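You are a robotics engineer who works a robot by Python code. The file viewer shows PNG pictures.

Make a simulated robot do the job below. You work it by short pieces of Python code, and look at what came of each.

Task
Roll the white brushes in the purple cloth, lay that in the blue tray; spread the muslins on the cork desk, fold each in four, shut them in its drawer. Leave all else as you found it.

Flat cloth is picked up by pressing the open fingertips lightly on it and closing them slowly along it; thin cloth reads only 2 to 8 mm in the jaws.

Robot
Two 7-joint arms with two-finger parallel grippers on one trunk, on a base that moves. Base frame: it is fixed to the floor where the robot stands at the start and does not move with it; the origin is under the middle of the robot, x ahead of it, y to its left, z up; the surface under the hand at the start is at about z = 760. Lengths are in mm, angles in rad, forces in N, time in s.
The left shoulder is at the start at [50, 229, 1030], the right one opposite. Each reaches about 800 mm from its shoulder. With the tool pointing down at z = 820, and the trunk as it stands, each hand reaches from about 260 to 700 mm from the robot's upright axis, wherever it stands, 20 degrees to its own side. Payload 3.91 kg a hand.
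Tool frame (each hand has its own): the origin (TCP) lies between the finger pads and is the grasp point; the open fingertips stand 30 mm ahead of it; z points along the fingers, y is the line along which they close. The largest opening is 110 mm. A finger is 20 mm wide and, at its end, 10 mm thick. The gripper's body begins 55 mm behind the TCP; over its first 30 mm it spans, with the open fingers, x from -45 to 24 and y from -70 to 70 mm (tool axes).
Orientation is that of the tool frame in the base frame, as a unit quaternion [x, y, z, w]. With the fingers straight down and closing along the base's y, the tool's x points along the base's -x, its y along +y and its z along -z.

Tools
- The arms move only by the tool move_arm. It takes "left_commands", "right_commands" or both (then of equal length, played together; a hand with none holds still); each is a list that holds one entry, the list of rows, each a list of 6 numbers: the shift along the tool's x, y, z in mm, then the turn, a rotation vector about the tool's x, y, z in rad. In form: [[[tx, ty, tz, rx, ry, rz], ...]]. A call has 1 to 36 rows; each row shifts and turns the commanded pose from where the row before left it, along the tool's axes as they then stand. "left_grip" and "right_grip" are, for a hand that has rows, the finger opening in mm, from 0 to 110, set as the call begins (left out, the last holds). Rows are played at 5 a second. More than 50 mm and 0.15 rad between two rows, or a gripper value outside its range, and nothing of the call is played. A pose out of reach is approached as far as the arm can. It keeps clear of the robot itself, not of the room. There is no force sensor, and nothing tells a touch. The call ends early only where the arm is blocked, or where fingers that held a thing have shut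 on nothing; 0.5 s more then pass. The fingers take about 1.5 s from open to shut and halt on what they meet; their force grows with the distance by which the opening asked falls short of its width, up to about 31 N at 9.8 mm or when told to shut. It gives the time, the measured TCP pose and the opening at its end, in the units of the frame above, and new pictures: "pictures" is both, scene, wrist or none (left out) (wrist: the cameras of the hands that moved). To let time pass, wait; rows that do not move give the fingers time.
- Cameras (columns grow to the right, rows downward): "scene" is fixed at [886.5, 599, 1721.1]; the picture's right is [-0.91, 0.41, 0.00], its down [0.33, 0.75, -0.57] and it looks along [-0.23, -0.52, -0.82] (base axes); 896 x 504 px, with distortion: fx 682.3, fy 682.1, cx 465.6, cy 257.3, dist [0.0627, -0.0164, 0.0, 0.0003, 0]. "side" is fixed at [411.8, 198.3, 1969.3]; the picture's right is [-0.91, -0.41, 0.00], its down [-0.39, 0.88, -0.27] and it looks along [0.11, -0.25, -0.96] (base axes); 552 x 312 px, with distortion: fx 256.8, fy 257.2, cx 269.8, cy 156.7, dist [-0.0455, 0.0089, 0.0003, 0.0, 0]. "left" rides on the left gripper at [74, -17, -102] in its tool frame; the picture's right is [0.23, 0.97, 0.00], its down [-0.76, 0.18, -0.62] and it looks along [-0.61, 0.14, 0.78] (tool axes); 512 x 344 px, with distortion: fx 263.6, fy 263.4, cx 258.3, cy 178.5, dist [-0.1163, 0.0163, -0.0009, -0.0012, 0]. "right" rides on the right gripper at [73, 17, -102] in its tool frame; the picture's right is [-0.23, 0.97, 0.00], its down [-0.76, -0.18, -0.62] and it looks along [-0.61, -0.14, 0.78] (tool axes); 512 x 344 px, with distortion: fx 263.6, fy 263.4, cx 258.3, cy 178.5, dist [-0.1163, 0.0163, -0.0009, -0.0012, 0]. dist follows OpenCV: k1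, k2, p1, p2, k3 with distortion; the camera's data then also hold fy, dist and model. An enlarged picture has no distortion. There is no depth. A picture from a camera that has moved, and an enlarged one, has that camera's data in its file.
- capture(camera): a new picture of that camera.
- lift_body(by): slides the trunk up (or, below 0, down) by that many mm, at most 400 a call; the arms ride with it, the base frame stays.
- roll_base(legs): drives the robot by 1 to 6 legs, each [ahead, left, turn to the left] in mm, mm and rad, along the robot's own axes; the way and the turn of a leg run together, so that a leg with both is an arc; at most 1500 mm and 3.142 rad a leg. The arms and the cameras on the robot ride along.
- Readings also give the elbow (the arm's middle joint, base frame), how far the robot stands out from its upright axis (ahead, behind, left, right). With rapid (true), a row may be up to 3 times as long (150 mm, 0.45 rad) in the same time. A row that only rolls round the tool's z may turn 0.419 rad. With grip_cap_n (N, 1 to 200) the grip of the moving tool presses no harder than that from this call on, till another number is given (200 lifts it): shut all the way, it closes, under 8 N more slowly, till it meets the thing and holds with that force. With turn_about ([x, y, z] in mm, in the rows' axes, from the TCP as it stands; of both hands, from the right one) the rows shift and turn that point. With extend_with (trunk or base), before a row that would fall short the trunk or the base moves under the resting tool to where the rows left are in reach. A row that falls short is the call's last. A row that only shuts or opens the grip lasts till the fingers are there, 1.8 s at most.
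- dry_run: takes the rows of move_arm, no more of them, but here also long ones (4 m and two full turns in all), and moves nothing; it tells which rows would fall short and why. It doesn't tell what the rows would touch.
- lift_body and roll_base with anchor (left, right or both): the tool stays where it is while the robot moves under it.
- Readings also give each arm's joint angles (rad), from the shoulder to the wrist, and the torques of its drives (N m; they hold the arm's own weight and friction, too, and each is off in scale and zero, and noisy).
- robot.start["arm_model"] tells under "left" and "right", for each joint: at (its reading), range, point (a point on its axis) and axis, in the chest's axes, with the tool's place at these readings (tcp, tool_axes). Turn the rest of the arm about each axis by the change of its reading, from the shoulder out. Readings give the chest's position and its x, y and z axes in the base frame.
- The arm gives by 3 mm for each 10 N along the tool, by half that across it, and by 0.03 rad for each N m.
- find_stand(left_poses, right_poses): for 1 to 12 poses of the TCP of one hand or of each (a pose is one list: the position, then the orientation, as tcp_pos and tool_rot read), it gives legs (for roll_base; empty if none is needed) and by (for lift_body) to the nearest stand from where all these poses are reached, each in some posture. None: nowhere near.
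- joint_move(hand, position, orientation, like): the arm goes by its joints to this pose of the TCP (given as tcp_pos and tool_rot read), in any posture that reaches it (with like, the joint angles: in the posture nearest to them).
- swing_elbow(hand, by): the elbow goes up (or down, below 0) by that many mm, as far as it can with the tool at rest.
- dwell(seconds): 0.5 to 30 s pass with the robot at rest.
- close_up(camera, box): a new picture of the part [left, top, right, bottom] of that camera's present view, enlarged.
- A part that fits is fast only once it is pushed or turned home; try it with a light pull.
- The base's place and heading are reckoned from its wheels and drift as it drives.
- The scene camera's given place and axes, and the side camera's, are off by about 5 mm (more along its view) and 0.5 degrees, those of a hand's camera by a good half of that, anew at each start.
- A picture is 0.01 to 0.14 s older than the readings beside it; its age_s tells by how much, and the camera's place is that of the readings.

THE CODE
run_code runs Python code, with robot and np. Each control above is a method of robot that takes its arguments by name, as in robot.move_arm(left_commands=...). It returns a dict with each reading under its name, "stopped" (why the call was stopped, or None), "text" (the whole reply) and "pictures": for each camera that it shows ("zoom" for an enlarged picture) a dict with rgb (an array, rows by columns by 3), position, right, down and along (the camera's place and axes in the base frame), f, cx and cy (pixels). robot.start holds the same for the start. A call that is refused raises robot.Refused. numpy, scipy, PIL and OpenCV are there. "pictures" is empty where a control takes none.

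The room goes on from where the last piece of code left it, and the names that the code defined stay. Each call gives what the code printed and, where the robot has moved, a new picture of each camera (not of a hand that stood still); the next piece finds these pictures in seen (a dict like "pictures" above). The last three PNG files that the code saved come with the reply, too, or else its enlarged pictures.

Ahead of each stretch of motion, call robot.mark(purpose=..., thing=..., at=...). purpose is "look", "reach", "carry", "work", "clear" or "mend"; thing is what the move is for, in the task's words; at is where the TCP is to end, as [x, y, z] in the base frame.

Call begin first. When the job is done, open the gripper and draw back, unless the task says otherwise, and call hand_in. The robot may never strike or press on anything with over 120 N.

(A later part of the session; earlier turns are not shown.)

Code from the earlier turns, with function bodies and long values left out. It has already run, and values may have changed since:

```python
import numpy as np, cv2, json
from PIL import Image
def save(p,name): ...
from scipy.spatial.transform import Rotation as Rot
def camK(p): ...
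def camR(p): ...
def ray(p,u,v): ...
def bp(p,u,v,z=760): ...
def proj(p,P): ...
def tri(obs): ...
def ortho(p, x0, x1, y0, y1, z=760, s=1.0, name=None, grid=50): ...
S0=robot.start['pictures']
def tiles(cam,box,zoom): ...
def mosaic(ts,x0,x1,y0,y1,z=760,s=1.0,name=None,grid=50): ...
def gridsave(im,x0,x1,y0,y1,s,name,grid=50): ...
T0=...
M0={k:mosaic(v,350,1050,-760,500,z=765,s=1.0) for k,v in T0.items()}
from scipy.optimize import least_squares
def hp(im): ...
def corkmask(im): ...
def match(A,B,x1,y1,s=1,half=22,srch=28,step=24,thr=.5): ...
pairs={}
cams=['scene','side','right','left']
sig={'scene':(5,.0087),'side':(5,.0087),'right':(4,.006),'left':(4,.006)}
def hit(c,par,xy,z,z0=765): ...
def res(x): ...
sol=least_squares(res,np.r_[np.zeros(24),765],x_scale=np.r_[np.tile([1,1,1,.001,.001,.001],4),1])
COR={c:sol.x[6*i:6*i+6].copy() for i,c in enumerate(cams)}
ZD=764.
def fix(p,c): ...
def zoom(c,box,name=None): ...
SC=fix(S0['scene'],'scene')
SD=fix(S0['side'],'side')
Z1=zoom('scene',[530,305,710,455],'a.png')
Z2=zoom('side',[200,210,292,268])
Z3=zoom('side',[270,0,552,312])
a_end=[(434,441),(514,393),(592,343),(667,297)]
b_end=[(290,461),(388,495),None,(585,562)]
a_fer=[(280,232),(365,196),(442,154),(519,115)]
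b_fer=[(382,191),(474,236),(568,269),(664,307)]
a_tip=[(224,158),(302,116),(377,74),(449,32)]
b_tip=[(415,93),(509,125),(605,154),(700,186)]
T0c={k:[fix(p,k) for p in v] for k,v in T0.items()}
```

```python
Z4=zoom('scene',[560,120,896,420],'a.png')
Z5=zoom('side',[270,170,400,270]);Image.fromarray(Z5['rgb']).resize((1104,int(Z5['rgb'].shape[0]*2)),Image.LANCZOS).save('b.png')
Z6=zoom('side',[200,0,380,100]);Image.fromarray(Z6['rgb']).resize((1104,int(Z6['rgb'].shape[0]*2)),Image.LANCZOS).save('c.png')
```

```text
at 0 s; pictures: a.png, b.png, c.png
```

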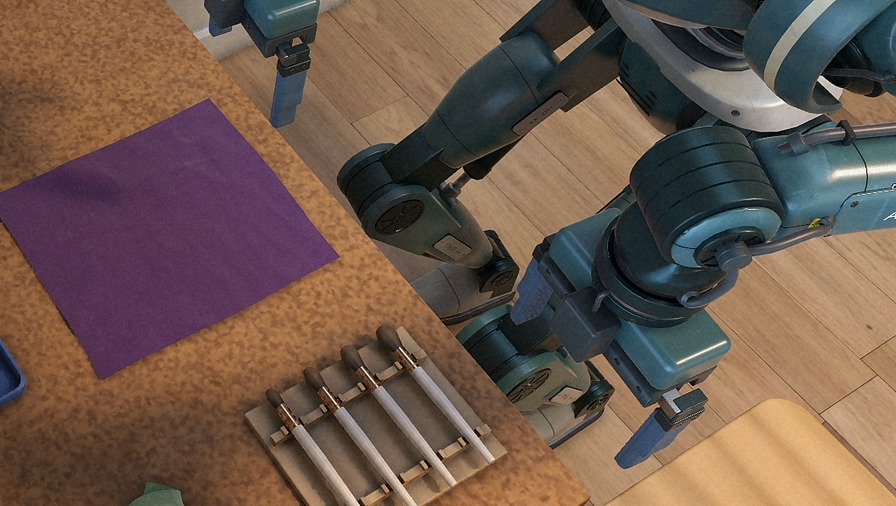

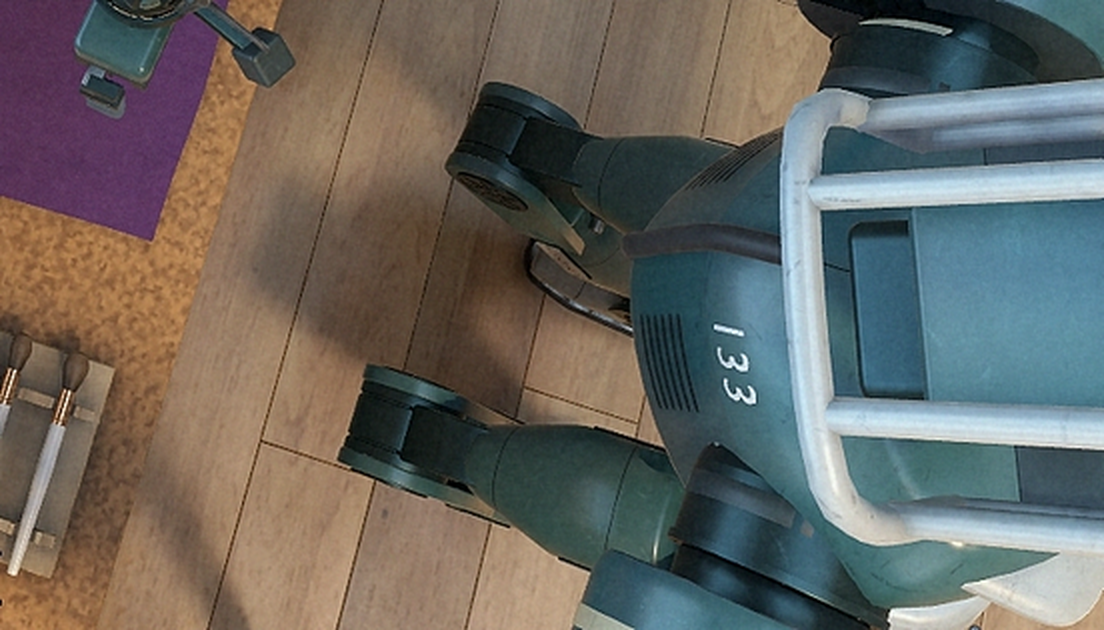

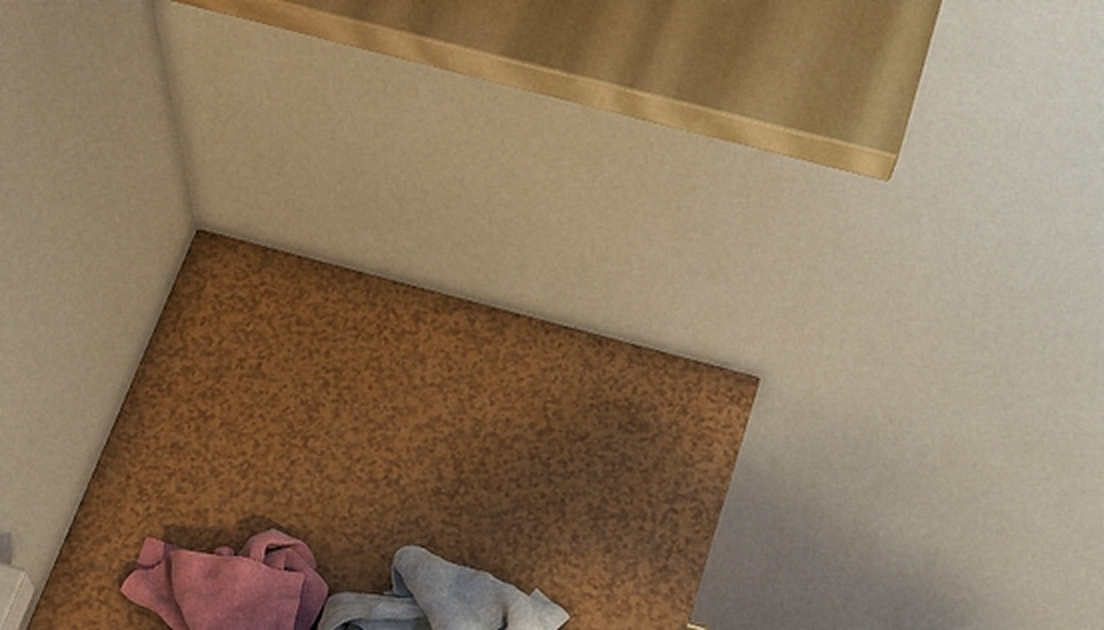

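```python
from scipy.interpolate import PchipInterpolator
from scipy.spatial.transform import Slerp
PSI=np.radians(6.5); RD=Rot.from_euler('z',PSI)
def D2B(p): return RD.apply(np.array(p,float))
def B2D(p): return RD.inv().apply(np.array(p,float))
def toD(p):
    q=dict(p)
    for k in('position','right','down','along'): q[k]=B2D(p[k])
    return q
R0=Rot.from_matrix(np.diag([-1.,1,-1]))
def ori(yaw=0,pitch=0,roll=0):
    # pitch>0: fingers point toward +u ; roll>0: fingers point toward +v
    return Rot.from_euler('x',roll,degrees=True)*Rot.from_euler('y',-pitch,degrees=True)*Rot.from_euler('z',yaw,degrees=True)*R0
LAST=robot.start
def meas(h,r=None):
    r=r or LAST
    return B2D(r[h+'_tcp_pos']),RD.inv()*Rot.from_quat(r[h+'_tool_rot'])
CMD={h:meas(h) for h in('left','right')}
OFF={'left':np.zeros(3),'right':np.zeros(3)}   # true = told + OFF
def tip(h):
    p,R=meas(h);return p+OFF[h]+R.apply([0,0,30])
def status():
    for h in('left','right'):
        p,R=meas(h);e=(R*CMD[h][1].inv()).as_rotvec()
        print(h,'tip',tip(h),'meas-cmd',p-CMD[h][0],'rot err mrad',e*1000,'w',LAST[h+'_gripper_width'],'elb',B2D(LAST[h+'_elbow']).round())
        print('   q',[round(a,2) for a in LAST[h+'_joint angles']],'tq',LAST[h+'_joint torques'])
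    print('t',LAST['time_s'],'stopped',LAST['stopped'],'chest',B2D(LAST['chest position']))
def sync(h=None):
    for k in([h] if h else('left','right')): CMD[k]=meas(k)
def plan(keys,v=42,w=.125):
    # keys: {hand:[(tip_pos,R or None[,rows])...]}, fingertip places in the desk frame
    hs=list(keys);K=len(keys[hs[0]]);P={};Rs={}
    for h in hs:
        p,R=CMD[h];P[h]=[p+OFF[h]+R.apply([0,0,30])];Rs[h]=[R]
        for k in keys[h]:
            P[h].append(np.array(k[0],float) if k[0] is not None else P[h][-1]);Rs[h].append(k[1] if len(k)>1 and k[1] is not None else Rs[h][-1])
    n=[]
    for i in range(K):
        m=1
        for h in hs:
            m=max(m,np.linalg.norm(P[h][i+1]-P[h][i])/v,(Rs[h][i+1]*Rs[h][i].inv()).magnitude()/w)
            if len(keys[h][i])>2:m=max(m,keys[h][i][2])
        n.append(int(np.ceil(m-1e-6)))
    for it in range(60):
        T=np.r_[0,np.cumsum(n)];t=np.arange(T[-1]+1);rows={};end={};bad=set();poses={}
        for h in hs:
            pp=PchipInterpolator(T,np.array(P[h]))(t);rr=Slerp(T,Rot.concatenate(Rs[h]))(t)
            tc=pp-OFF[h]-rr.apply([0,0,30]);rw=[]
            for j in range(1,len(t)):
                d=rr[j-1].inv().apply(tc[j]-tc[j-1]);a=(rr[j-1].inv()*rr[j]).as_rotvec()
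                if np.linalg.norm(d)>49.5 or np.linalg.norm(a)>.148: bad.add(int(np.searchsorted(T,j)-1))
                rw.append([float(x) for x in np.r_[d,a]])
            rows[h]=rw;poses[h]=(tc,rr)
        if not bad:break
        for b in bad:n[b]+=1
    return rows,poses
def dry(L=None,R=None,**kw):
    keys={h:k for h,k in(('left',L),('right',R)) if k}
    rows,_=plan(keys,**kw)
    r=robot.dry_run(**{h+'_commands':[rows[h][:36]] for h in rows});print(len(rows[list(rows)[0]]),'rows:',r['text'])
PIC={}
def mv(L=None,R=None,gl=None,gr=None,v=42,w=.125,cap=None,pics=None,quiet=False,**kw):
    global LAST
    keys={h:k for h,k in(('left',L),('right',R)) if k}
    rows,poses=plan(keys,v,w);N=len(rows[list(rows)[0]]);i=0
    while i<N:
        j=min(N,i+36);a={h+'_commands':[rows[h][i:j]] for h in rows}
        if gl is not None:a['left_grip']=gl
        if gr is not None:a['right_grip']=gr
        if cap:a['grip_cap_n']=cap
        if pics and j==N:a['pictures']=pics
        LAST=robot.move_arm(**a,**kw)
        for h in rows:CMD[h]=(poses[h][0][j],poses[h][1][j])
        PIC.update(LAST['pictures'])
        if LAST['stopped']:
            print('STOPPED',LAST['text']);sync();raise RuntimeError('stopped')
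        i=j
    if not quiet:
        for h in rows:print(h,N,'rows tip',tip(h),'err',meas(h)[0]-CMD[h][0],'w',LAST[h+'_gripper_width'])
    return LAST
def grip(gl=None,gr=None,cap=None,n=1,**kw):
    return mv(L=[(None,None,n)] if gl is not None else None,R=[(None,None,n)] if gr is not None else None,gl=gl,gr=gr,cap=cap,**kw)
def mark(purpose,thing,at):
    robot.mark(purpose=purpose,thing=thing,at=[float(x) for x in D2B(np.array(at,float)+[0,0,30])])
# reference texture map in the desk frame
MU0,MU1,MV0,MV1=370,990,-850,410
TD={k:[toD(p) for p in T0c[k]] for k in('scene','side')}
REF={k:mosaic(TD[k],MU0,MU1,MV0,MV1,z=ZD,s=1) for k in TD}
gridsave(REF['side'],MU0,MU1,MV0,MV1,1,'a.png')
SCD=toD(SC);SDD=toD(SD)
def zd(c,box,name=None,up=1):
    p=toD(zoom(c,box))
    if name:
        I=Image.fromarray(p['rgb']);I.resize((I.width*up,I.height*up),Image.LANCZOS).save(name)
    return p
for a in[(562.1,367.8),(580.3,217),(520.2,363.3),(538.4,212.8),(496.6,207.3),(436.8,353.4),(455.2,202.5)]:print(B2D([*a,0]))
b=D2B([150,-30,0]);print(b)
robot.mark(purpose='reach',thing='white brushes',at=[float(x) for x in D2B([600,222,810])])
LAST=robot.roll_base(legs=[[float(b[0]+1.3),float(b[1]-2),float(PSI)]]);print(LAST['text']);sync();status()
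```

```text
[600.1 301.8   0. ]
[601.1 149.9   0. ]
[558.  302.1   0. ]
[559.  150.5   0. ]
[516.9 149.8   0. ]
[474.  301.7   0. ]
[475.2 149.7   0. ]
[152.4 -12.8   0. ]
time_s: 5.9
left_tcp_pos: [550.2, 418.2, 1019.2]
left_tool_rot: [-0.047, 0.999, -0.002, 0.001]
left_gripper_width: 109.9
left_joint angles: [-0.496, 2.265, 0.56, 1.529, 2.175, -1.548, 0.311]
left_joint torques: [9.7, 6.97, 5.34, -3.1, 0.05, -0.03, 0.0]
left_elbow: [252.9, 467.1, 1204.0]
right_tcp_pos: [635.3, 32.1, 965.9]
right_tool_rot: [-0.045, 0.999, 0.0, 0.0]
right_gripper_width: 109.9
right_joint angles: [1.855, 0.176, -1.592, 1.251, -1.312, 1.684, -2.051]
right_joint torques: [17.61, 1.87, 8.7, -0.45, 0.04, 0.17, -0.3]
right_elbow: [505.0, -236.0, 1115.9]
trunk travel left (down, up): [-250.0, 253.0]
robot x, y, heading: [136.4, -8.4, 0.099]
stands out: [550.0, 300.0, 530.0, 320.0]
chest position: [134.9, -6.3, 1030.5]
chest axes: [[0.9954, 0.0954, 0.0], [-0.0954, 0.9954, 0.0], [0.0, 0.0, 1.0]]
stopped in leg 1: the robot was blocked (the scanner: something stands in the base's way); the commanded pose is now the measured one
left tip [594.1 353.1 989.2] meas-cmd [0. 0. 0.] rot err mrad [0. 0. 0.] w 109.9 elb [ 304.  435. 1204.]
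   q [-0.5, 2.27, 0.56, 1.53, 2.17, -1.55, 0.31] tq [9.7, 6.97, 5.34, -3.1, 0.05, -0.03, 0.0]
right tip [634.9 -40.  935.9] meas-cmd [0. 0. 0.] rot err mrad [0. 0. 0.] w 109.9 elb [ 475. -292. 1116.]
   q [1.85, 0.18, -1.59, 1.25, -1.31, 1.68, -2.05] tq [17.61, 1.87, 8.7, -0.45, 0.04, 0.17, -0.3]
t 5.9 stopped stopped in leg 1: the robot was blocked (the scanner: something stands in the base's way); the commanded pose is now the measured one chest [ 133.3  -21.5 1030.5]
at 6 s; pictures: scene, right, left, side, a.png
```

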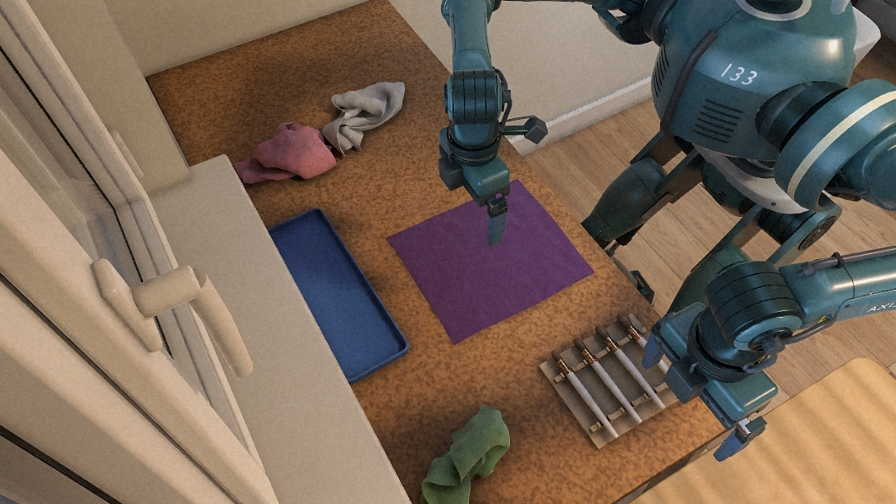

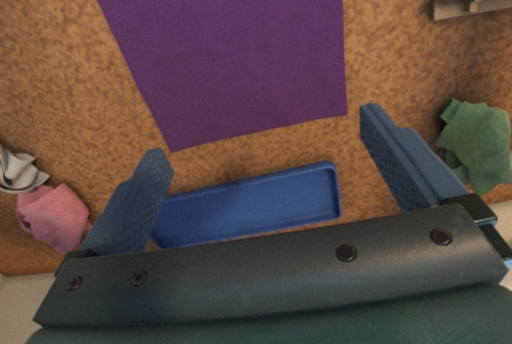

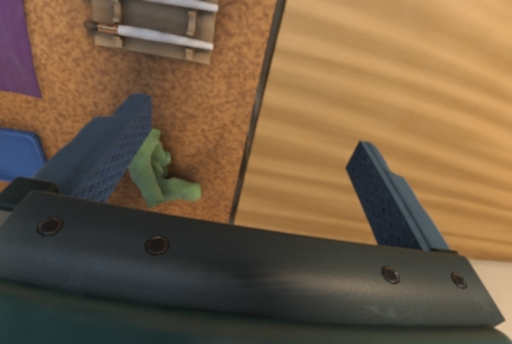

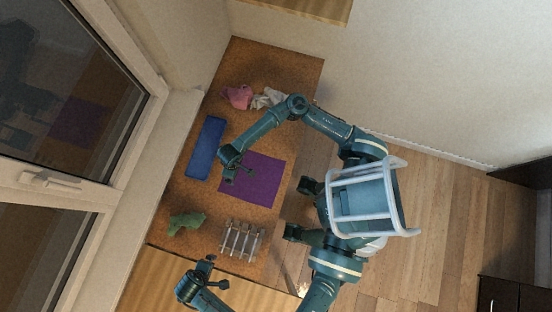

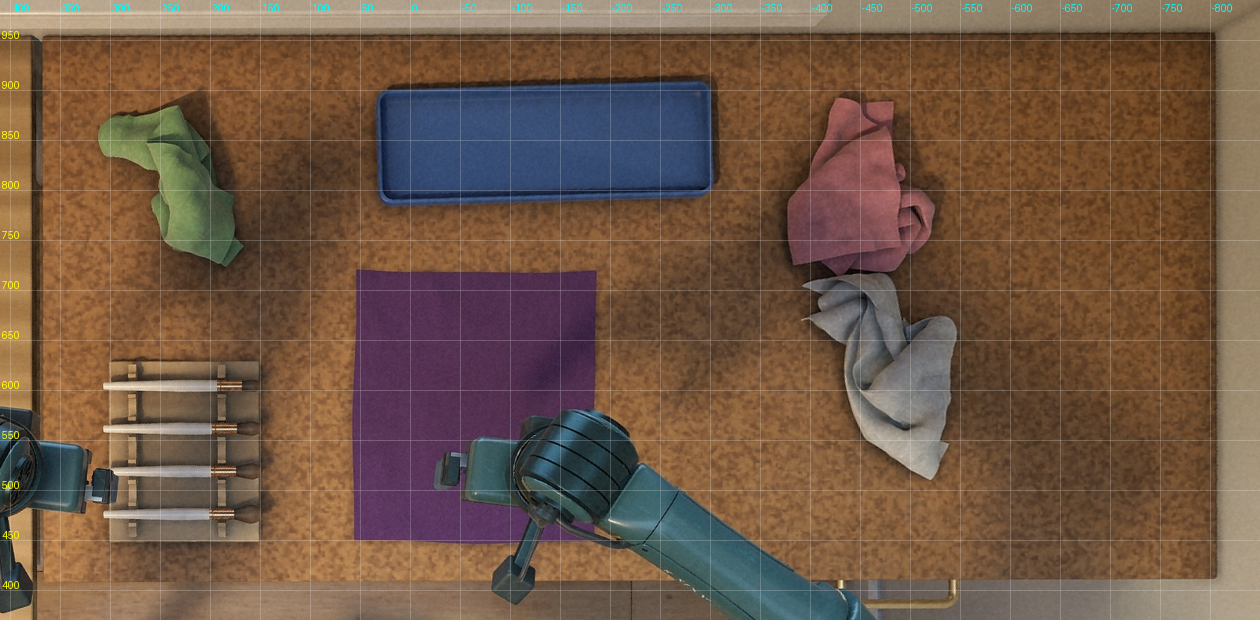

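```python
def wtiles(h,zf=2,box=(0,0,512,260)): return [toD(p) for p in tiles(h,box,zf)]
def loc(h,ts=None,srch=20,verbose=True):
    ts=ts or wtiles(h)
    M=mosaic(ts,MU0,MU1,MV0,MV1,z=ZD,s=1)
    ms=[match(M,REF[k],MU1,MV1,srch=srch,step=14,half=16,thr=.6) for k in REF]
    m=np.vstack([a for a in ms if len(a)])
    o=np.array(ts[0]['position'])
    def f(x):
        d=Rot.from_rotvec(x[3:]).apply(np.c_[m[:,:2],np.full(len(m),ZD)]-o);oo=o+x[:3]
        e=((oo+d*((ZD-oo[2])/d[:,2])[:,None])[:,:2]-m[:,2:4]).ravel()
        return np.r_[e/np.sqrt(1+np.abs(e)/.5),x[:3]/15,x[3:]/.02]
    s=least_squares(f,np.zeros(6),x_scale=[1,1,1,.001,.001,.001])
    p,R=meas(h);tp=p+R.apply([0,0,30])
    d=o+s.x[:3]+Rot.from_rotvec(s.x[3:]).apply(tp-o)-tp
    if verbose:print(h,'n',len(m),'cam shift',s.x[:3],'rot mrad',s.x[3:]*1000,'med',np.median(np.abs(s.fun)).round(2),'tip shift',d)
    return s.x,d,ts
LL=loc('left');LR=loc('right')
FT={}
ims=[]
for h,bs in(('left',[[110,80,195,137],[320,125,405,182]]),('right',[[115,135,200,192],[330,90,415,147]])):
    FT[h]=[toD(robot.close_up(camera=h,box=b)['pictures']['zoom']) for b in bs]
    ims.append(np.hstack([p['rgb'] for p in FT[h]]))
Image.fromarray(np.vstack(ims)).save('a.png');print([i.shape for i in ims])
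for h in FT:
    p,R=meas(h)
    for k,sg in enumerate((-1,1)):
        print(h,k,proj(FT[h][k],[p+R.apply([x,sg*55,30]) for x in(-10,10)]).ravel())
Z7=zd('scene',[430,150,580,260],'b.png');Z8=zd('scene',[620,310,800,480],'c.png')
```

```text
left n 379 cam shift [5.6 3.6 1.1] rot mrad [7.9 2.6 5.2] med 0.07 tip shift [5.2 5.1 1. ]
right n 754 cam shift [-4.9  2.4 -0.3] rot mrad [-5.5 -4.3  4. ] med 0.08 tip shift [-4.3  2.   0.1]
[(346, 1024, 3), (346, 1024, 3)]
left 0 [325.  334.2 325.7 150.9]
left 1 [115.7 272.4 196.5 121.3]
right 0 [378.6 203.9 297.2  49.7]
right 1 [141.2 267.3 141.3  85.8]
at 6 s; pictures: a.png, b.png, c.png
```

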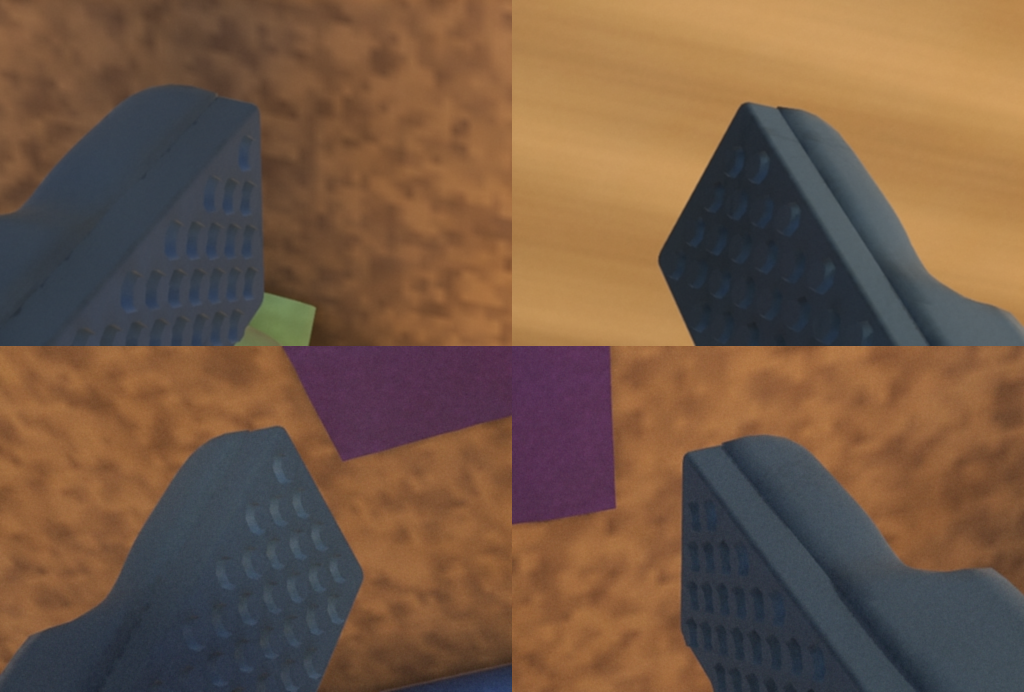

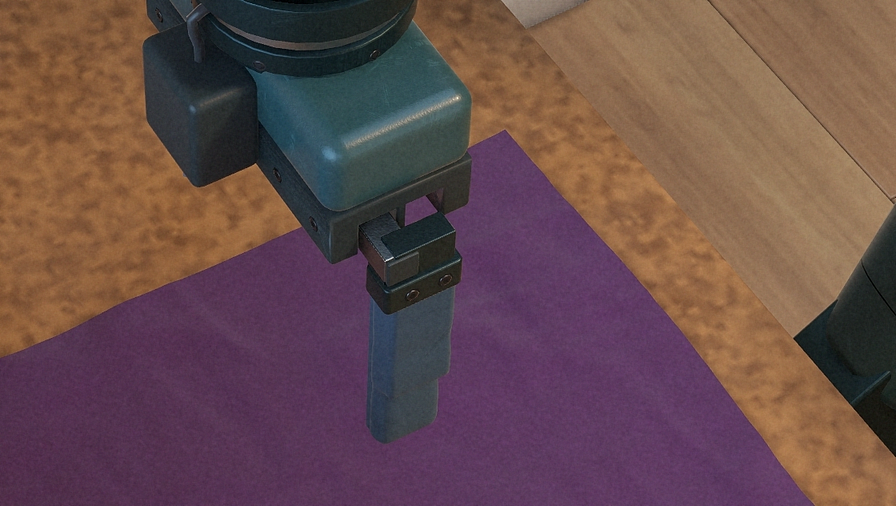

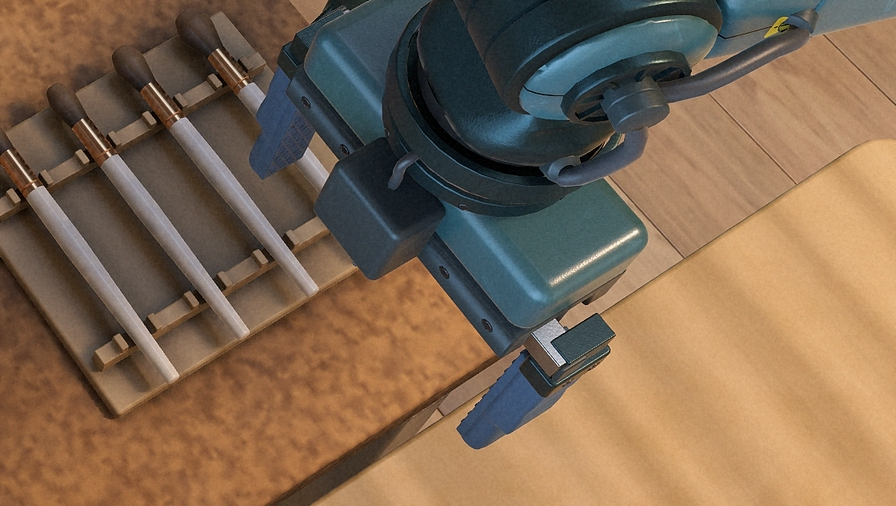

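```python
obsF={'left':[[(264,298),(259,102)],[(145,262),(232,100)]],'right':[[(364,229),(283,78)],[(169,286),(172,105)]]}
def tool_cam(h,p):
    t,R=meas(h);return R.inv().apply(p['position']-t),R.inv().as_matrix()@camR(p).T
def fres(x):
    r=[]
    for i,h in enumerate(('left','right')):
        t,R=meas(h);e=x[6*i:6*i+6]
        for k,sg in enumerate((-1,1)):
            p=dict(FT[h][k]);dR=R*Rot.from_rotvec(e[3:])*R.inv()
            p['position']=p['position']+R.apply(e[:3])
            for a in('right','down','along'):p[a]=dR.apply(p[a])
            r.append((proj(p,[t+R.apply([xx*x[13]/10,sg*(55+x[12]),30]) for xx in(-10,10)])-np.array(obsF[h][k])).ravel()/3)
        r+=[e[:3]/4,e[3:]/.005]
    r.append([x[12]/1.5,(x[13]-10)/.4])
    return np.concatenate(r)
s=least_squares(fres,np.r_[np.zeros(13),10],x_scale=np.r_[np.tile([1,1,1,.001,.001,.001],2),1,1])
print(s.x[:3],s.x[3:6]*1000,s.x[6:9],s.x[9:12]*1000,s.x[12:],s.fun)
HE={'left':s.x[:6].copy(),'right':s.x[6:12].copy()}
def truetip(h,x,ts):
    # tip place in the map frame from the localised camera and the fitted mounting
    t,R=meas(h);o=np.array(ts[0]['position']);e=HE[h]
    rel=t+R.apply([0,0,30])-(o+R.apply(e[:3]))
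    dR=Rot.from_rotvec(x[3:])*(R*Rot.from_rotvec(e[3:])*R.inv()).inv()
    return o+x[:3]+dR.apply(rel),dR.as_rotvec()*1000
for h,L in(('left',LL),('right',LR)):
    tt,dr=truetip(h,L[0],L[2]);print(h,tt,'off',tt-(tip(h)-OFF[h]),dr)
    t,R=meas(h);Z=Z8 if h=='left' else Z7
    print(proj(Z,[tt+R.apply([x,sg*y,0]) for sg in(-1,1) for y in(55,65) for x in(-10,10)]).ravel())
```

```text
[-5.2  2.3  4.2] [ 1.4 -0.3 -2.3] [ 1.9 -0.1  1.3] [-0.1  0.5  0.1] [ 2.3 10. ] [-0.1  0.3  0.1 -0.  -0.1 -0.7  0.   0.3 -1.3  0.6  1.1  0.3 -0.1 -0.5  0.3  0.1 -0.2 -0.2  0.1 -0.1 -0.1  0.1  0.5 -0.   0.3 -0.   0.1  0.   1.5  0.1]
left [594.  355.9 994.5] off [-0.   2.8  5.3] [9.3 2.9 2.9]
[257.7 188.5 299.  165.3 241.8 167.8 282.9 144.9 446.8 434.3 489.6 407.6 465.3 458.5 508.4 431.4]
right [632.6 -37.9 937.4] off [-2.3  2.1  1.5] [-5.6 -4.8  4.1]
[186.5 191.7 240.5 168.7 172.  171.2 225.9 148.3 355.6 432.  411.8 406.3 372.  455.2 428.3 429.3]
at 6 s; pictures: none, as the robot has not moved
```

```python
OFF['left']=np.array([0,2.8,5.0]);OFF['right']=np.array([-3,2,1.5])
Y=ori(-90)
Lk=[([600,222,835],Y)];Rk=[([660,-290,890],Y)]
dry(Lk,Rk)
mark('reach','white brushes',[600,222,835])
mv(Lk,Rk,gl=34,gr=34);status()
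def relo(h,apply=True,**kw):
    x,d,ts=loc(h,**kw);tt,dr=truetip(h,x,ts);off=tt-(tip(h)-OFF[h]);print(h,'true tip',tt,'off',off,'was',OFF[h],'rot',dr)
    if apply:OFF[h]=off
    return x,ts
xl,tl=relo('left');xr,tr=relo('right')
```

```text
13 rows: every row is in reach
left 13 rows tip [600.1 221.4 834.5] err [ 0.1 -0.7 -0.5] w 34.0
right 13 rows tip [ 659.9 -290.3  890.4] err [-0.  -0.2  0.4] w 33.7
left tip [600.1 221.4 834.5] meas-cmd [ 0.1 -0.7 -0.5] rot err mrad [ 4.3  1.2 -0.3] w 34.0 elb [ 390.  403. 1158.]
   q [-0.94, 2.4, 0.77, 1.78, 1.97, -1.18, -0.78] tq [12.3, 2.27, 5.53, -1.94, -0.02, 0.01, 0.06]
right tip [ 659.9 -290.3  890.4] meas-cmd [-0.  -0.2  0.4] rot err mrad [-1.3  1.5 -0.3] w 33.7 elb [ 408. -451. 1092.]
   q [1.85, 0.74, -1.76, 1.4, -1.37, 1.61, -0.95] tq [17.45, 0.52, 9.41, -0.7, 0.01, 0.23, -0.33]
t 8.9 stopped None chest [ 133.2  -21.5 1029.4]
left n 204 cam shift [ 2.8 -4.2 -0.1] rot mrad [ 9.8 -5.9  4.3] med 0.08 tip shift [ 3.9 -2.8 -0.7]
left true tip [601.6 220.9 833.1] off [1.5 2.3 3.6] was [0.  2.8 5. ] rot [10.1 -7.3  1.9]
right n 595 cam shift [-2.5  3.7 -0.2] rot mrad [-3.1  3.2  3.4] med 0.08 tip shift [-2.6  3.3  0. ]
right true tip [ 660.4 -291.   890.3] off [-2.5  1.3  1.4] was [-3.   2.   1.5] rot [-3.6  3.3  3.6]
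at 9 s; pictures: scene, right, left, side, 081_zoom.png, 082_zoom.png, 083_zoom.png
```

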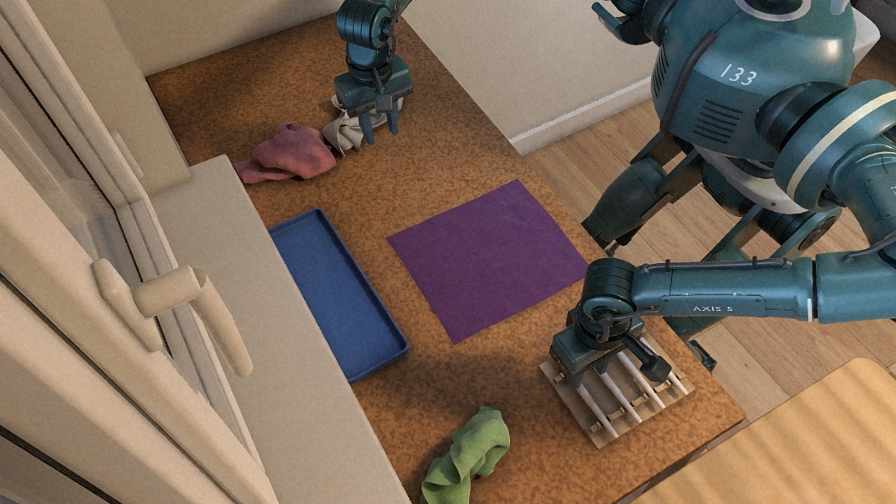

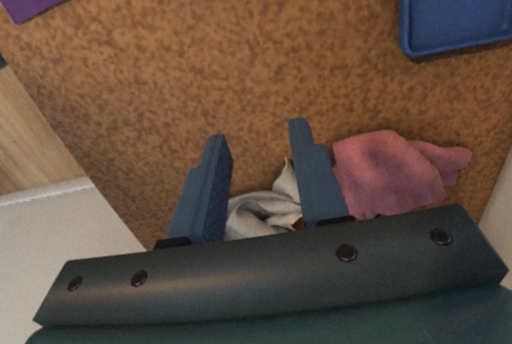

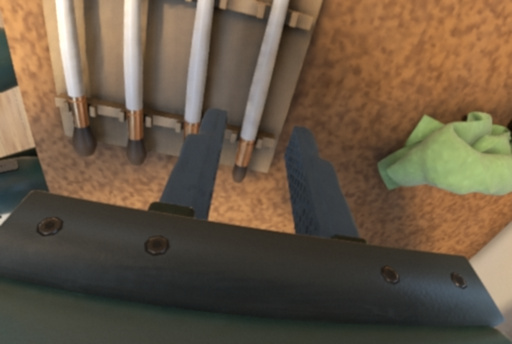

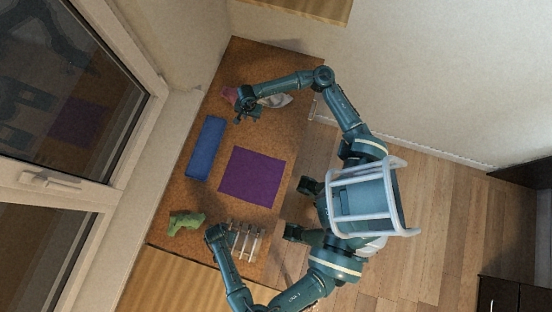

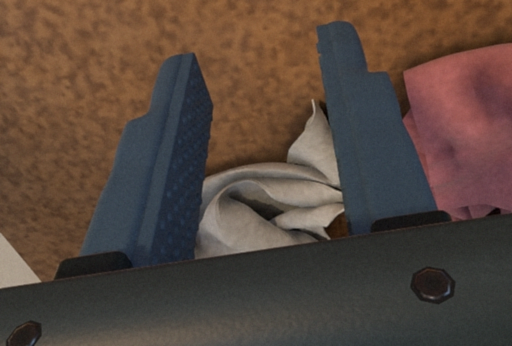

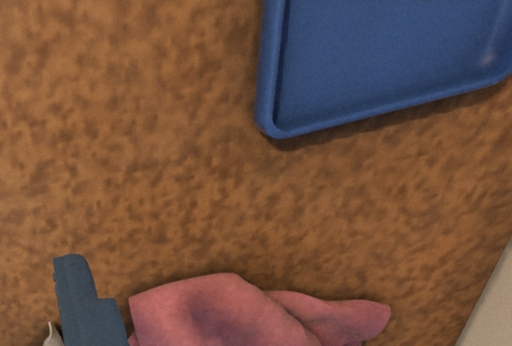

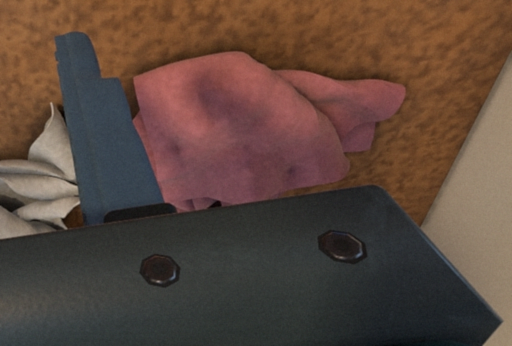

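```python
mark('reach','white brushes',[600.5,222,782.5])
mv(L=[([600.5,222,782.5],Y,3)])
grip(gl=0,cap=12)
print(LAST['left_gripper_width'])
if 6<LAST['left_gripper_width']<15:
    mark('carry','white brushes',[660,-70,775])
    mv(L=[([600.5,220,815],None,2),([655,-50,810],),([660,-70,776],None,3)])
    status()
    xl,tl=relo('left',apply=False)
    zd('scene',[370,200,560,330],'a.png')
```

```text
left 3 rows tip [600.9 222.2 782. ] err [ 0.5  0.  -0.5] w 34.0
left 1 rows tip [600.9 222.2 782. ] err [ 0.5  0.  -0.5] w 9.9
9.9
left 13 rows tip [616.3 134.7 814.4] err [-43.8 204.7  38.4] w 9.9
left tip [616.3 134.7 814.4] meas-cmd [-43.8 204.7  38.4] rot err mrad [-1.7 -4.2 -0.3] w 9.9 elb [ 440.  358. 1128.]
   q [-1.16, 2.56, 1.01, 1.7, 1.89, -1.22, -0.59] tq [13.65, 0.24, 5.68, -1.91, 0.05, 0.05, -0.04]
right tip [ 660.8 -290.8  890.4] meas-cmd [ 0.3 -0.1  0.5] rot err mrad [-1.3  1.5  4.1] w 33.7 elb [ 409. -451. 1093.]
   q [1.85, 0.74, -1.76, 1.4, -1.37, 1.61, -0.95] tq [16.53, 0.51, 9.38, -0.4, 0.09, 0.12, -0.28]
t 13.3 stopped None chest [ 133.2  -21.8 1030.5]
left n 247 cam shift [ 2.9 -5.  -0.2] rot mrad [11.2 -6.2  5.8] med 0.07 tip shift [ 4.1 -3.4 -0.9]
left true tip [616.5 134.1 814.2] off [1.7 1.7 3.4] was [1.5 2.3 3.6] rot [11.5 -7.6  3.5]
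at 13 s; pictures: scene, left, side, a.png
```

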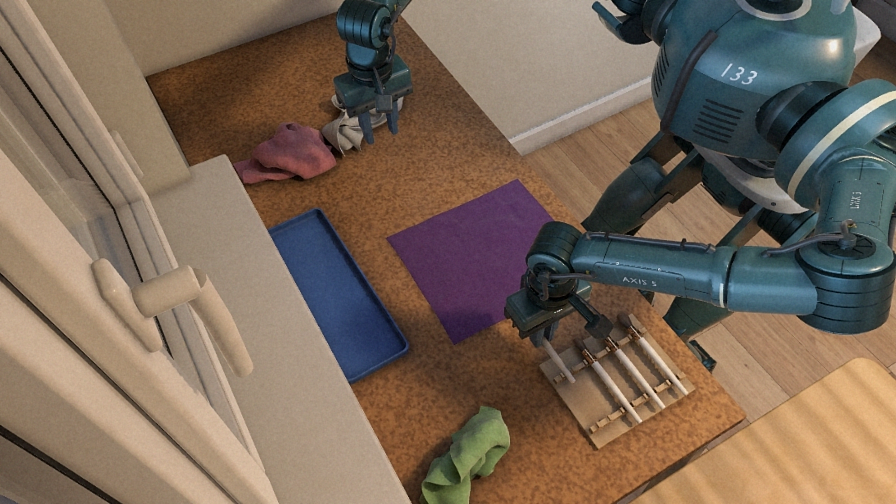

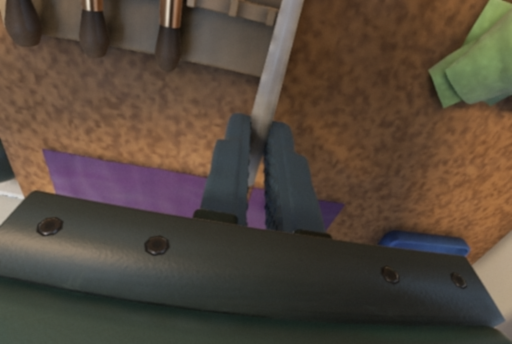

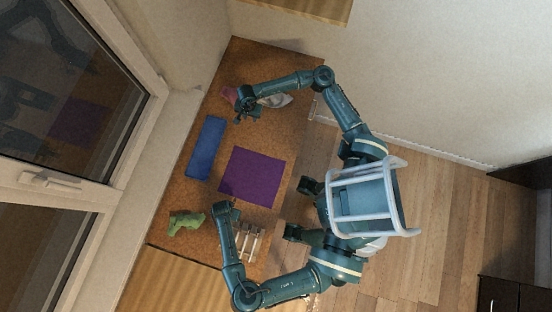

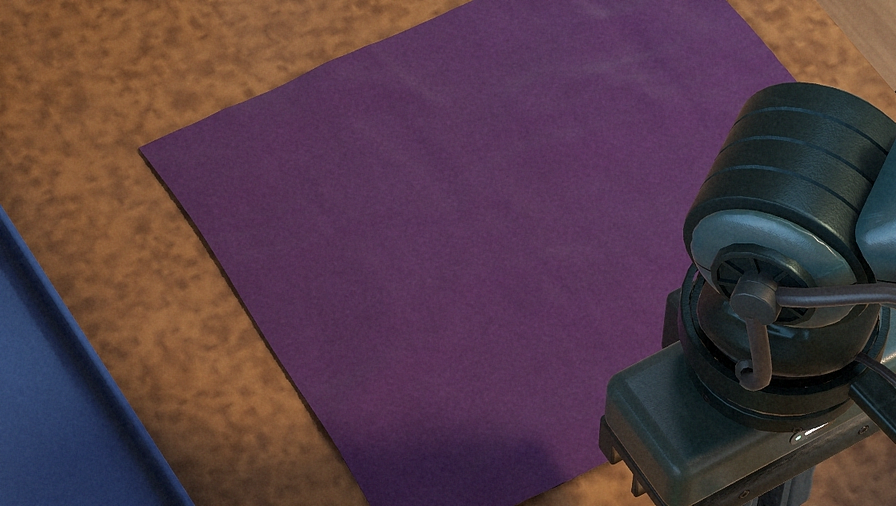

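```python
print(LAST['text'][-400:])
AM=robot.start['arm_model']
def fk(h,q,full=False):
    m=AM[h];R=np.eye(3);t=np.zeros(3);pts=[];axs=[]
    for i in range(7):
        p=np.array(m['point'][i]);a=np.array(m['axis'][i]);a=a/np.linalg.norm(a)
        pts.append(R@p+t);axs.append(R@a)
        Ri=Rot.from_rotvec(a*(q[i]-m['at'][i])).as_matrix()
        t=t+R@(p-Ri@p);R=R@Ri
    P=R@np.array(m['tcp'])+t;Rt=R@np.array(m['tool_axes']).T
    return (P,Rt,np.array(pts),np.array(axs)) if full else (P,Rt)
def chest(r=None):
    r=r or LAST
    return B2D(r['chest position']),(RD.inv().as_matrix()@np.array(r['chest axes']).T)
def ik(h,tipp,R,q0,ch=None,wq=3.):
    c,Rc=ch or chest()
    P=Rc.T@(np.array(tipp,float)-OFF[h]-R.apply([0,0,30])-c);Rt=Rc.T@R.as_matrix()
    rg=np.array(AM[h]['range']);q0=np.clip(q0,rg[:,0]+.03,rg[:,1]-.03)
    def f(q):
        p,r=fk(h,q);return np.r_[p-P,300*Rot.from_matrix(r@Rt.T).as_rotvec(),wq*(q-q0)]
    s=least_squares(f,q0,bounds=(rg[:,0]+.02,rg[:,1]-.02))
    el=Rc@fk(h,s.x,True)[2][3]+c
    return s.x,np.linalg.norm(s.fun[:6]),el
def Q(h):return np.array(LAST[h+'_joint angles'])
np.set_printoptions(precision=2)
c,Rc=chest();print(Rc@fk('left',Q('left'))[0]+c,meas('left')[0])
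q0=np.array([1.85,.3,-1.7,1.3,1.8,-1.5,-.5])
for t in([640,0,880],[660,-70,770],[600,222,782],[474,222,782],[705,25,764],[460,25,764]):
    print(t,*ik('left',t,Y,q0))
```

```text
[16.53, 0.51, 9.38, -0.4, 0.09, 0.12, -0.28]
right_elbow: [457.0, -401.9, 1092.9]
left joints allow a turn about the tool's z of: [2.269, -3.491]
trunk travel left (down, up): [-250.0, 253.0]
robot x, y, heading: [136.4, -8.4, 0.099]
stands out: [590.0, 300.0, 460.0, 490.0]
chest position: [134.8, -6.6, 1030.5]
chest axes: [[0.9954, 0.0955, 0.0], [-0.0955, 0.9954, 0.0001], [0.0001, -0.0001, 1.0]]
[614.54 132.08 841.18] [614.65 132.47 840.8 ]
[640, 0, 880] [ 1.82  0.24 -1.72  1.35  1.82 -1.54 -0.47] 0.002540015309772663 [ 485.32  256.41 1102.11]
[660, -70, 770] [ 1.61 -0.02 -1.8   1.04  1.72 -1.39 -0.51] 0.03308383172067253 [ 496.28  175.73 1037.64]
[600, 222, 782] [ 1.73  0.9  -1.88  1.79  1.63 -1.37 -0.69] 0.04300134467002315 [ 396.35  434.42 1056.96]
[474, 222, 782] [ 1.75  1.16 -1.9   2.29  1.52 -1.4  -0.43] 0.07183138804250516 [ 331.89  480.48 1049.44]
[705, 25, 764] [ 1.6   0.17 -1.81  1.03  1.72 -1.38 -0.71] 0.034732211570127965 [ 496.58  234.31 1033.89]
[460, 25, 764] [ 1.67  0.43 -1.85  2.13  1.53 -1.32  0.13] 0.0689946316861054 [ 477.79  313.34 1055.01]
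at 13 s; pictures: none, as the robot has not moved
```

```python
sync('left')
_mv=mv
def mv(L=None,R=None,v=42,w=.125,check=True,tol=9,**kw):
    keys={h:k for h,k in(('left',L),('right',R)) if k}
    if check and any(k[0] is not None or (len(k)>1 and k[1] is not None) for ks in keys.values() for k in ks):
        rows,_=plan(keys,v,w)
        r=robot.dry_run(**{h+'_commands':[rows[h][:36]] for h in rows})
        if 'every row is in reach' not in r['text']:
            print(r['text']);raise RuntimeError('dry run')
    _mv(L,R,v=v,w=w,**kw)
    for h in keys:
        if np.linalg.norm(meas(h)[0]-CMD[h][0])>tol:
            print(LAST['text']);raise RuntimeError('short')
    return LAST
def jm(h,tipp,R,like):
    global LAST
    p=np.array(tipp,float)-OFF[h]-R.apply([0,0,30])
    LAST=robot.joint_move(hand=h,position=[float(x) for x in D2B(p)],orientation=[float(x) for x in (RD*R).as_quat()],like=[float(x) for x in like])
    sync(h);print(LAST['stopped'])
mark('carry','white brushes',[660,-70,776])
mv(L=[([616,140,875],Y)])
q,e,el=ik('left',[655,-50,865],Y,q0)
jm('left',[655,-50,865],Y,q);status()
```

```text
left 2 rows tip [616.2  140.52 875.71] err [0.24 0.48 0.71] w 9.9
Traceback (most recent call last):
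  File "code16", line 24, in <module>
    jm('left',[655,-50,865],Y,q);status()
    ~~^^^^^^^^^^^^^^^^^^^^^^^^^^
  File "code16", line 19, in jm
    LAST=robot.joint_move(hand=h,position=[float(x) for x in D2B(p)],orientation=[float(x) for x in (RD*R).as_quat()],like=[float(x) for x in like])
Refused: it found no way there; nothing moved
at 14 s; pictures: scene, left, side
```

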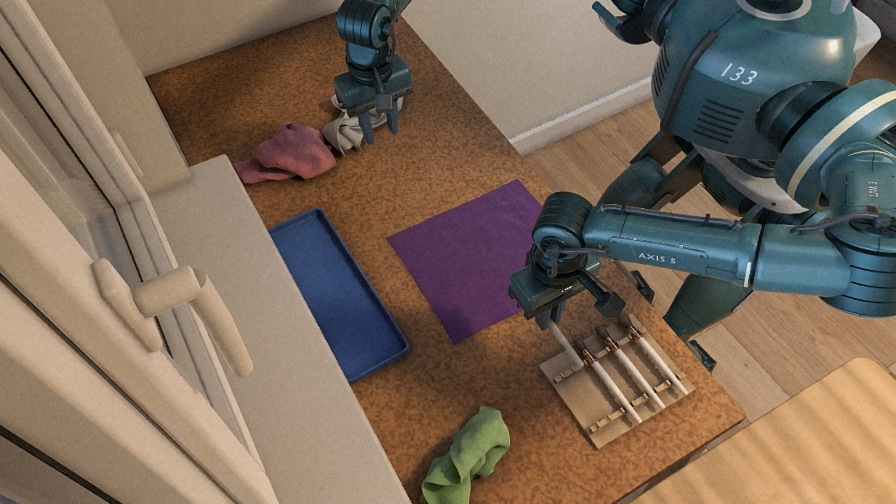

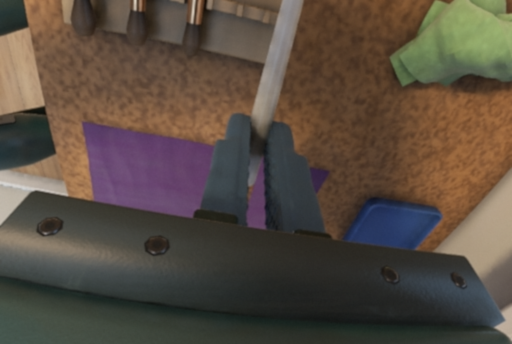

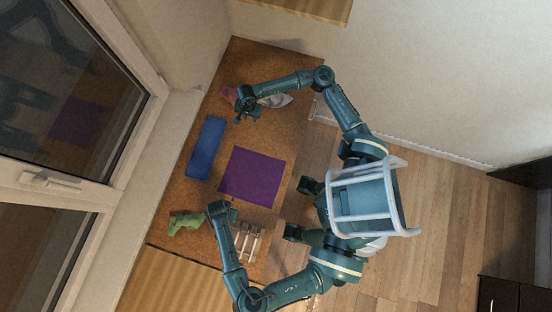

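```python
def jlin(h,qa,qb,n=21):
    c,Rc=chest();P=np.array([Rc@fk(h,qa+(qb-qa)*t)[0]+c for t in np.linspace(0,1,n)])
    d=P[-1]-P[0];tt=np.clip(((P-P[0])@d)/max(d@d,1e-6),0,1)
    return np.linalg.norm(P-P[0]-tt[:,None]*d,axis=1).max().round(),(P[:,2].min()-min(P[0,2],P[-1,2])).round()
print(Q('left'))
for a in([616,140,875],[560,230,885],[520,290,885],[480,330,885],[450,370,885]):
    qa,e,el=ik('left',a,Y,Q('left'))
    for b in(a,[560,200,870],[655,-50,865]):
        qb,e2,el2=ik('left',b,Y,q0)
        print(a,b,qa,qb,round(e,1),round(e2,1),jlin('left',qa,qb))
```

```text
[-1.05  2.54  1.05  1.68  1.98 -1.34 -0.64]
[616, 140, 875] [616, 140, 875] [-1.05  2.54  1.05  1.68  1.98 -1.34 -0.64] [ 1.85  0.67 -1.76  1.68  1.79 -1.54 -0.57] 0.0 0.0 (np.float64(345.0), np.float64(-65.0))
[616, 140, 875] [560, 200, 870] [-1.05  2.54  1.05  1.68  1.98 -1.34 -0.64] [ 1.88  0.94 -1.77  1.95  1.76 -1.55 -0.56] 0.0 0.0 (np.float64(265.0), np.float64(-38.0))
[616, 140, 875] [655, -50, 865] [-1.05  2.54  1.05  1.68  1.98 -1.34 -0.64] [ 1.77  0.06 -1.73  1.14  1.81 -1.53 -0.5 ] 0.0 0.0 (np.float64(374.0), np.float64(-131.0))
[560, 230, 885] [560, 230, 885] [-0.92  2.2   0.99  1.94  1.9  -1.42 -0.69] [ 1.91  1.01 -1.75  1.94  1.77 -1.61 -0.64] 0.0 0.0 (np.float64(179.0), np.float64(-40.0))
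[560, 230, 885] [560, 200, 870] [-0.92  2.2   0.99  1.94  1.9  -1.42 -0.69] [ 1.88  0.94 -1.77  1.95  1.76 -1.55 -0.56] 0.0 0.0 (np.float64(173.0), np.float64(-36.0))
[560, 230, 885] [655, -50, 865] [-0.92  2.2   0.99  1.94  1.9  -1.42 -0.69] [ 1.77  0.06 -1.73  1.14  1.81 -1.53 -0.5 ] 0.0 0.0 (np.float64(209.0), np.float64(-115.0))
[520, 290, 885] [520, 290, 885] [-0.86  1.93  1.    2.06  1.82 -1.55 -0.78] [ 1.92  1.26 -1.73  2.06  1.75 -1.68 -0.75] 0.0 0.1 (np.float64(92.0), np.float64(-26.0))
[520, 290, 885] [560, 200, 870] [-0.86  1.93  1.    2.06  1.82 -1.55 -0.78] [ 1.88  0.94 -1.77  1.95  1.76 -1.55 -0.56] 0.0 0.0 (np.float64(82.0), np.float64(-37.0))
[520, 290, 885] [655, -50, 865] [-0.86  1.93  1.    2.06  1.82 -1.55 -0.78] [ 1.77  0.06 -1.73  1.14  1.81 -1.53 -0.5 ] 0.0 0.0 (np.float64(135.0), np.float64(-109.0))
[480, 330, 885] [480, 330, 885] [-0.88  1.7   1.09  2.16  1.76 -1.7  -0.84] [ 1.91  1.45 -1.68  2.16  1.73 -1.74 -0.84] 0.1 0.1 (np.float64(32.0), np.float64(-10.0))
[480, 330, 885] [560, 200, 870] [-0.88  1.7   1.09  2.16  1.76 -1.7  -0.84] [ 1.88  0.94 -1.77  1.95  1.76 -1.55 -0.56] 0.1 0.0 (np.float64(45.0), np.float64(-35.0))
[480, 330, 885] [655, -50, 865] [-0.88  1.7   1.09  2.16  1.76 -1.7  -0.84] [ 1.77  0.06 -1.73  1.14  1.81 -1.53 -0.5 ] 0.1 0.0 (np.float64(123.0), np.float64(-103.0))
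[450, 370, 885] [450, 370, 885] [-0.94  1.52  1.22  2.19  1.71 -1.82 -0.96] [ 1.9   1.62 -1.63  2.19  1.72 -1.8  -0.97] 0.1 0.1 (np.float64(13.0), np.float64(-1.0))
[450, 370, 885] [560, 200, 870] [-0.94  1.52  1.22  2.19  1.71 -1.82 -0.96] [ 1.88  0.94 -1.77  1.95  1.76 -1.55 -0.56] 0.1 0.0 (np.float64(44.0), np.float64(-35.0))
[450, 370, 885] [655, -50, 865] [-0.94  1.52  1.22  2.19  1.71 -1.82 -0.96] [ 1.77  0.06 -1.73  1.14  1.81 -1.53 -0.5 ] 0.1 0.0 (np.float64(121.0), np.float64(-103.0))
at 14 s; pictures: none, as the robot has not moved
```

```python
mark('mend','white brushes',[560,200,875])
mv(L=[([520,290,885],Y)])
q,e,el=ik('left',[560,200,875],Y,q0)
jm('left',[560,200,875],Y,q);status()
mark('carry','white brushes',[660,-70,780])
mv(L=[([650,-45,815],Y),([660,-70,780],None,3)])
status()
xl,tl=relo('left')
zd('scene',[370,200,560,330],'a.png');
```

```text
left 5 rows tip [520.47 289.84 884.81] err [ 0.43 -0.12 -0.19] w 9.9
Traceback (most recent call last):
  File "code18", line 5, in <module>
    jm('left',[560,200,875],Y,q);status()
    ~~^^^^^^^^^^^^^^^^^^^^^^^^^^
  File "code16", line 19, in jm
    LAST=robot.joint_move(hand=h,position=[float(x) for x in D2B(p)],orientation=[float(x) for x in (RD*R).as_quat()],like=[float(x) for x in like])
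Refused: it found no way there; nothing moved
at 16 s; pictures: scene, left, side
```

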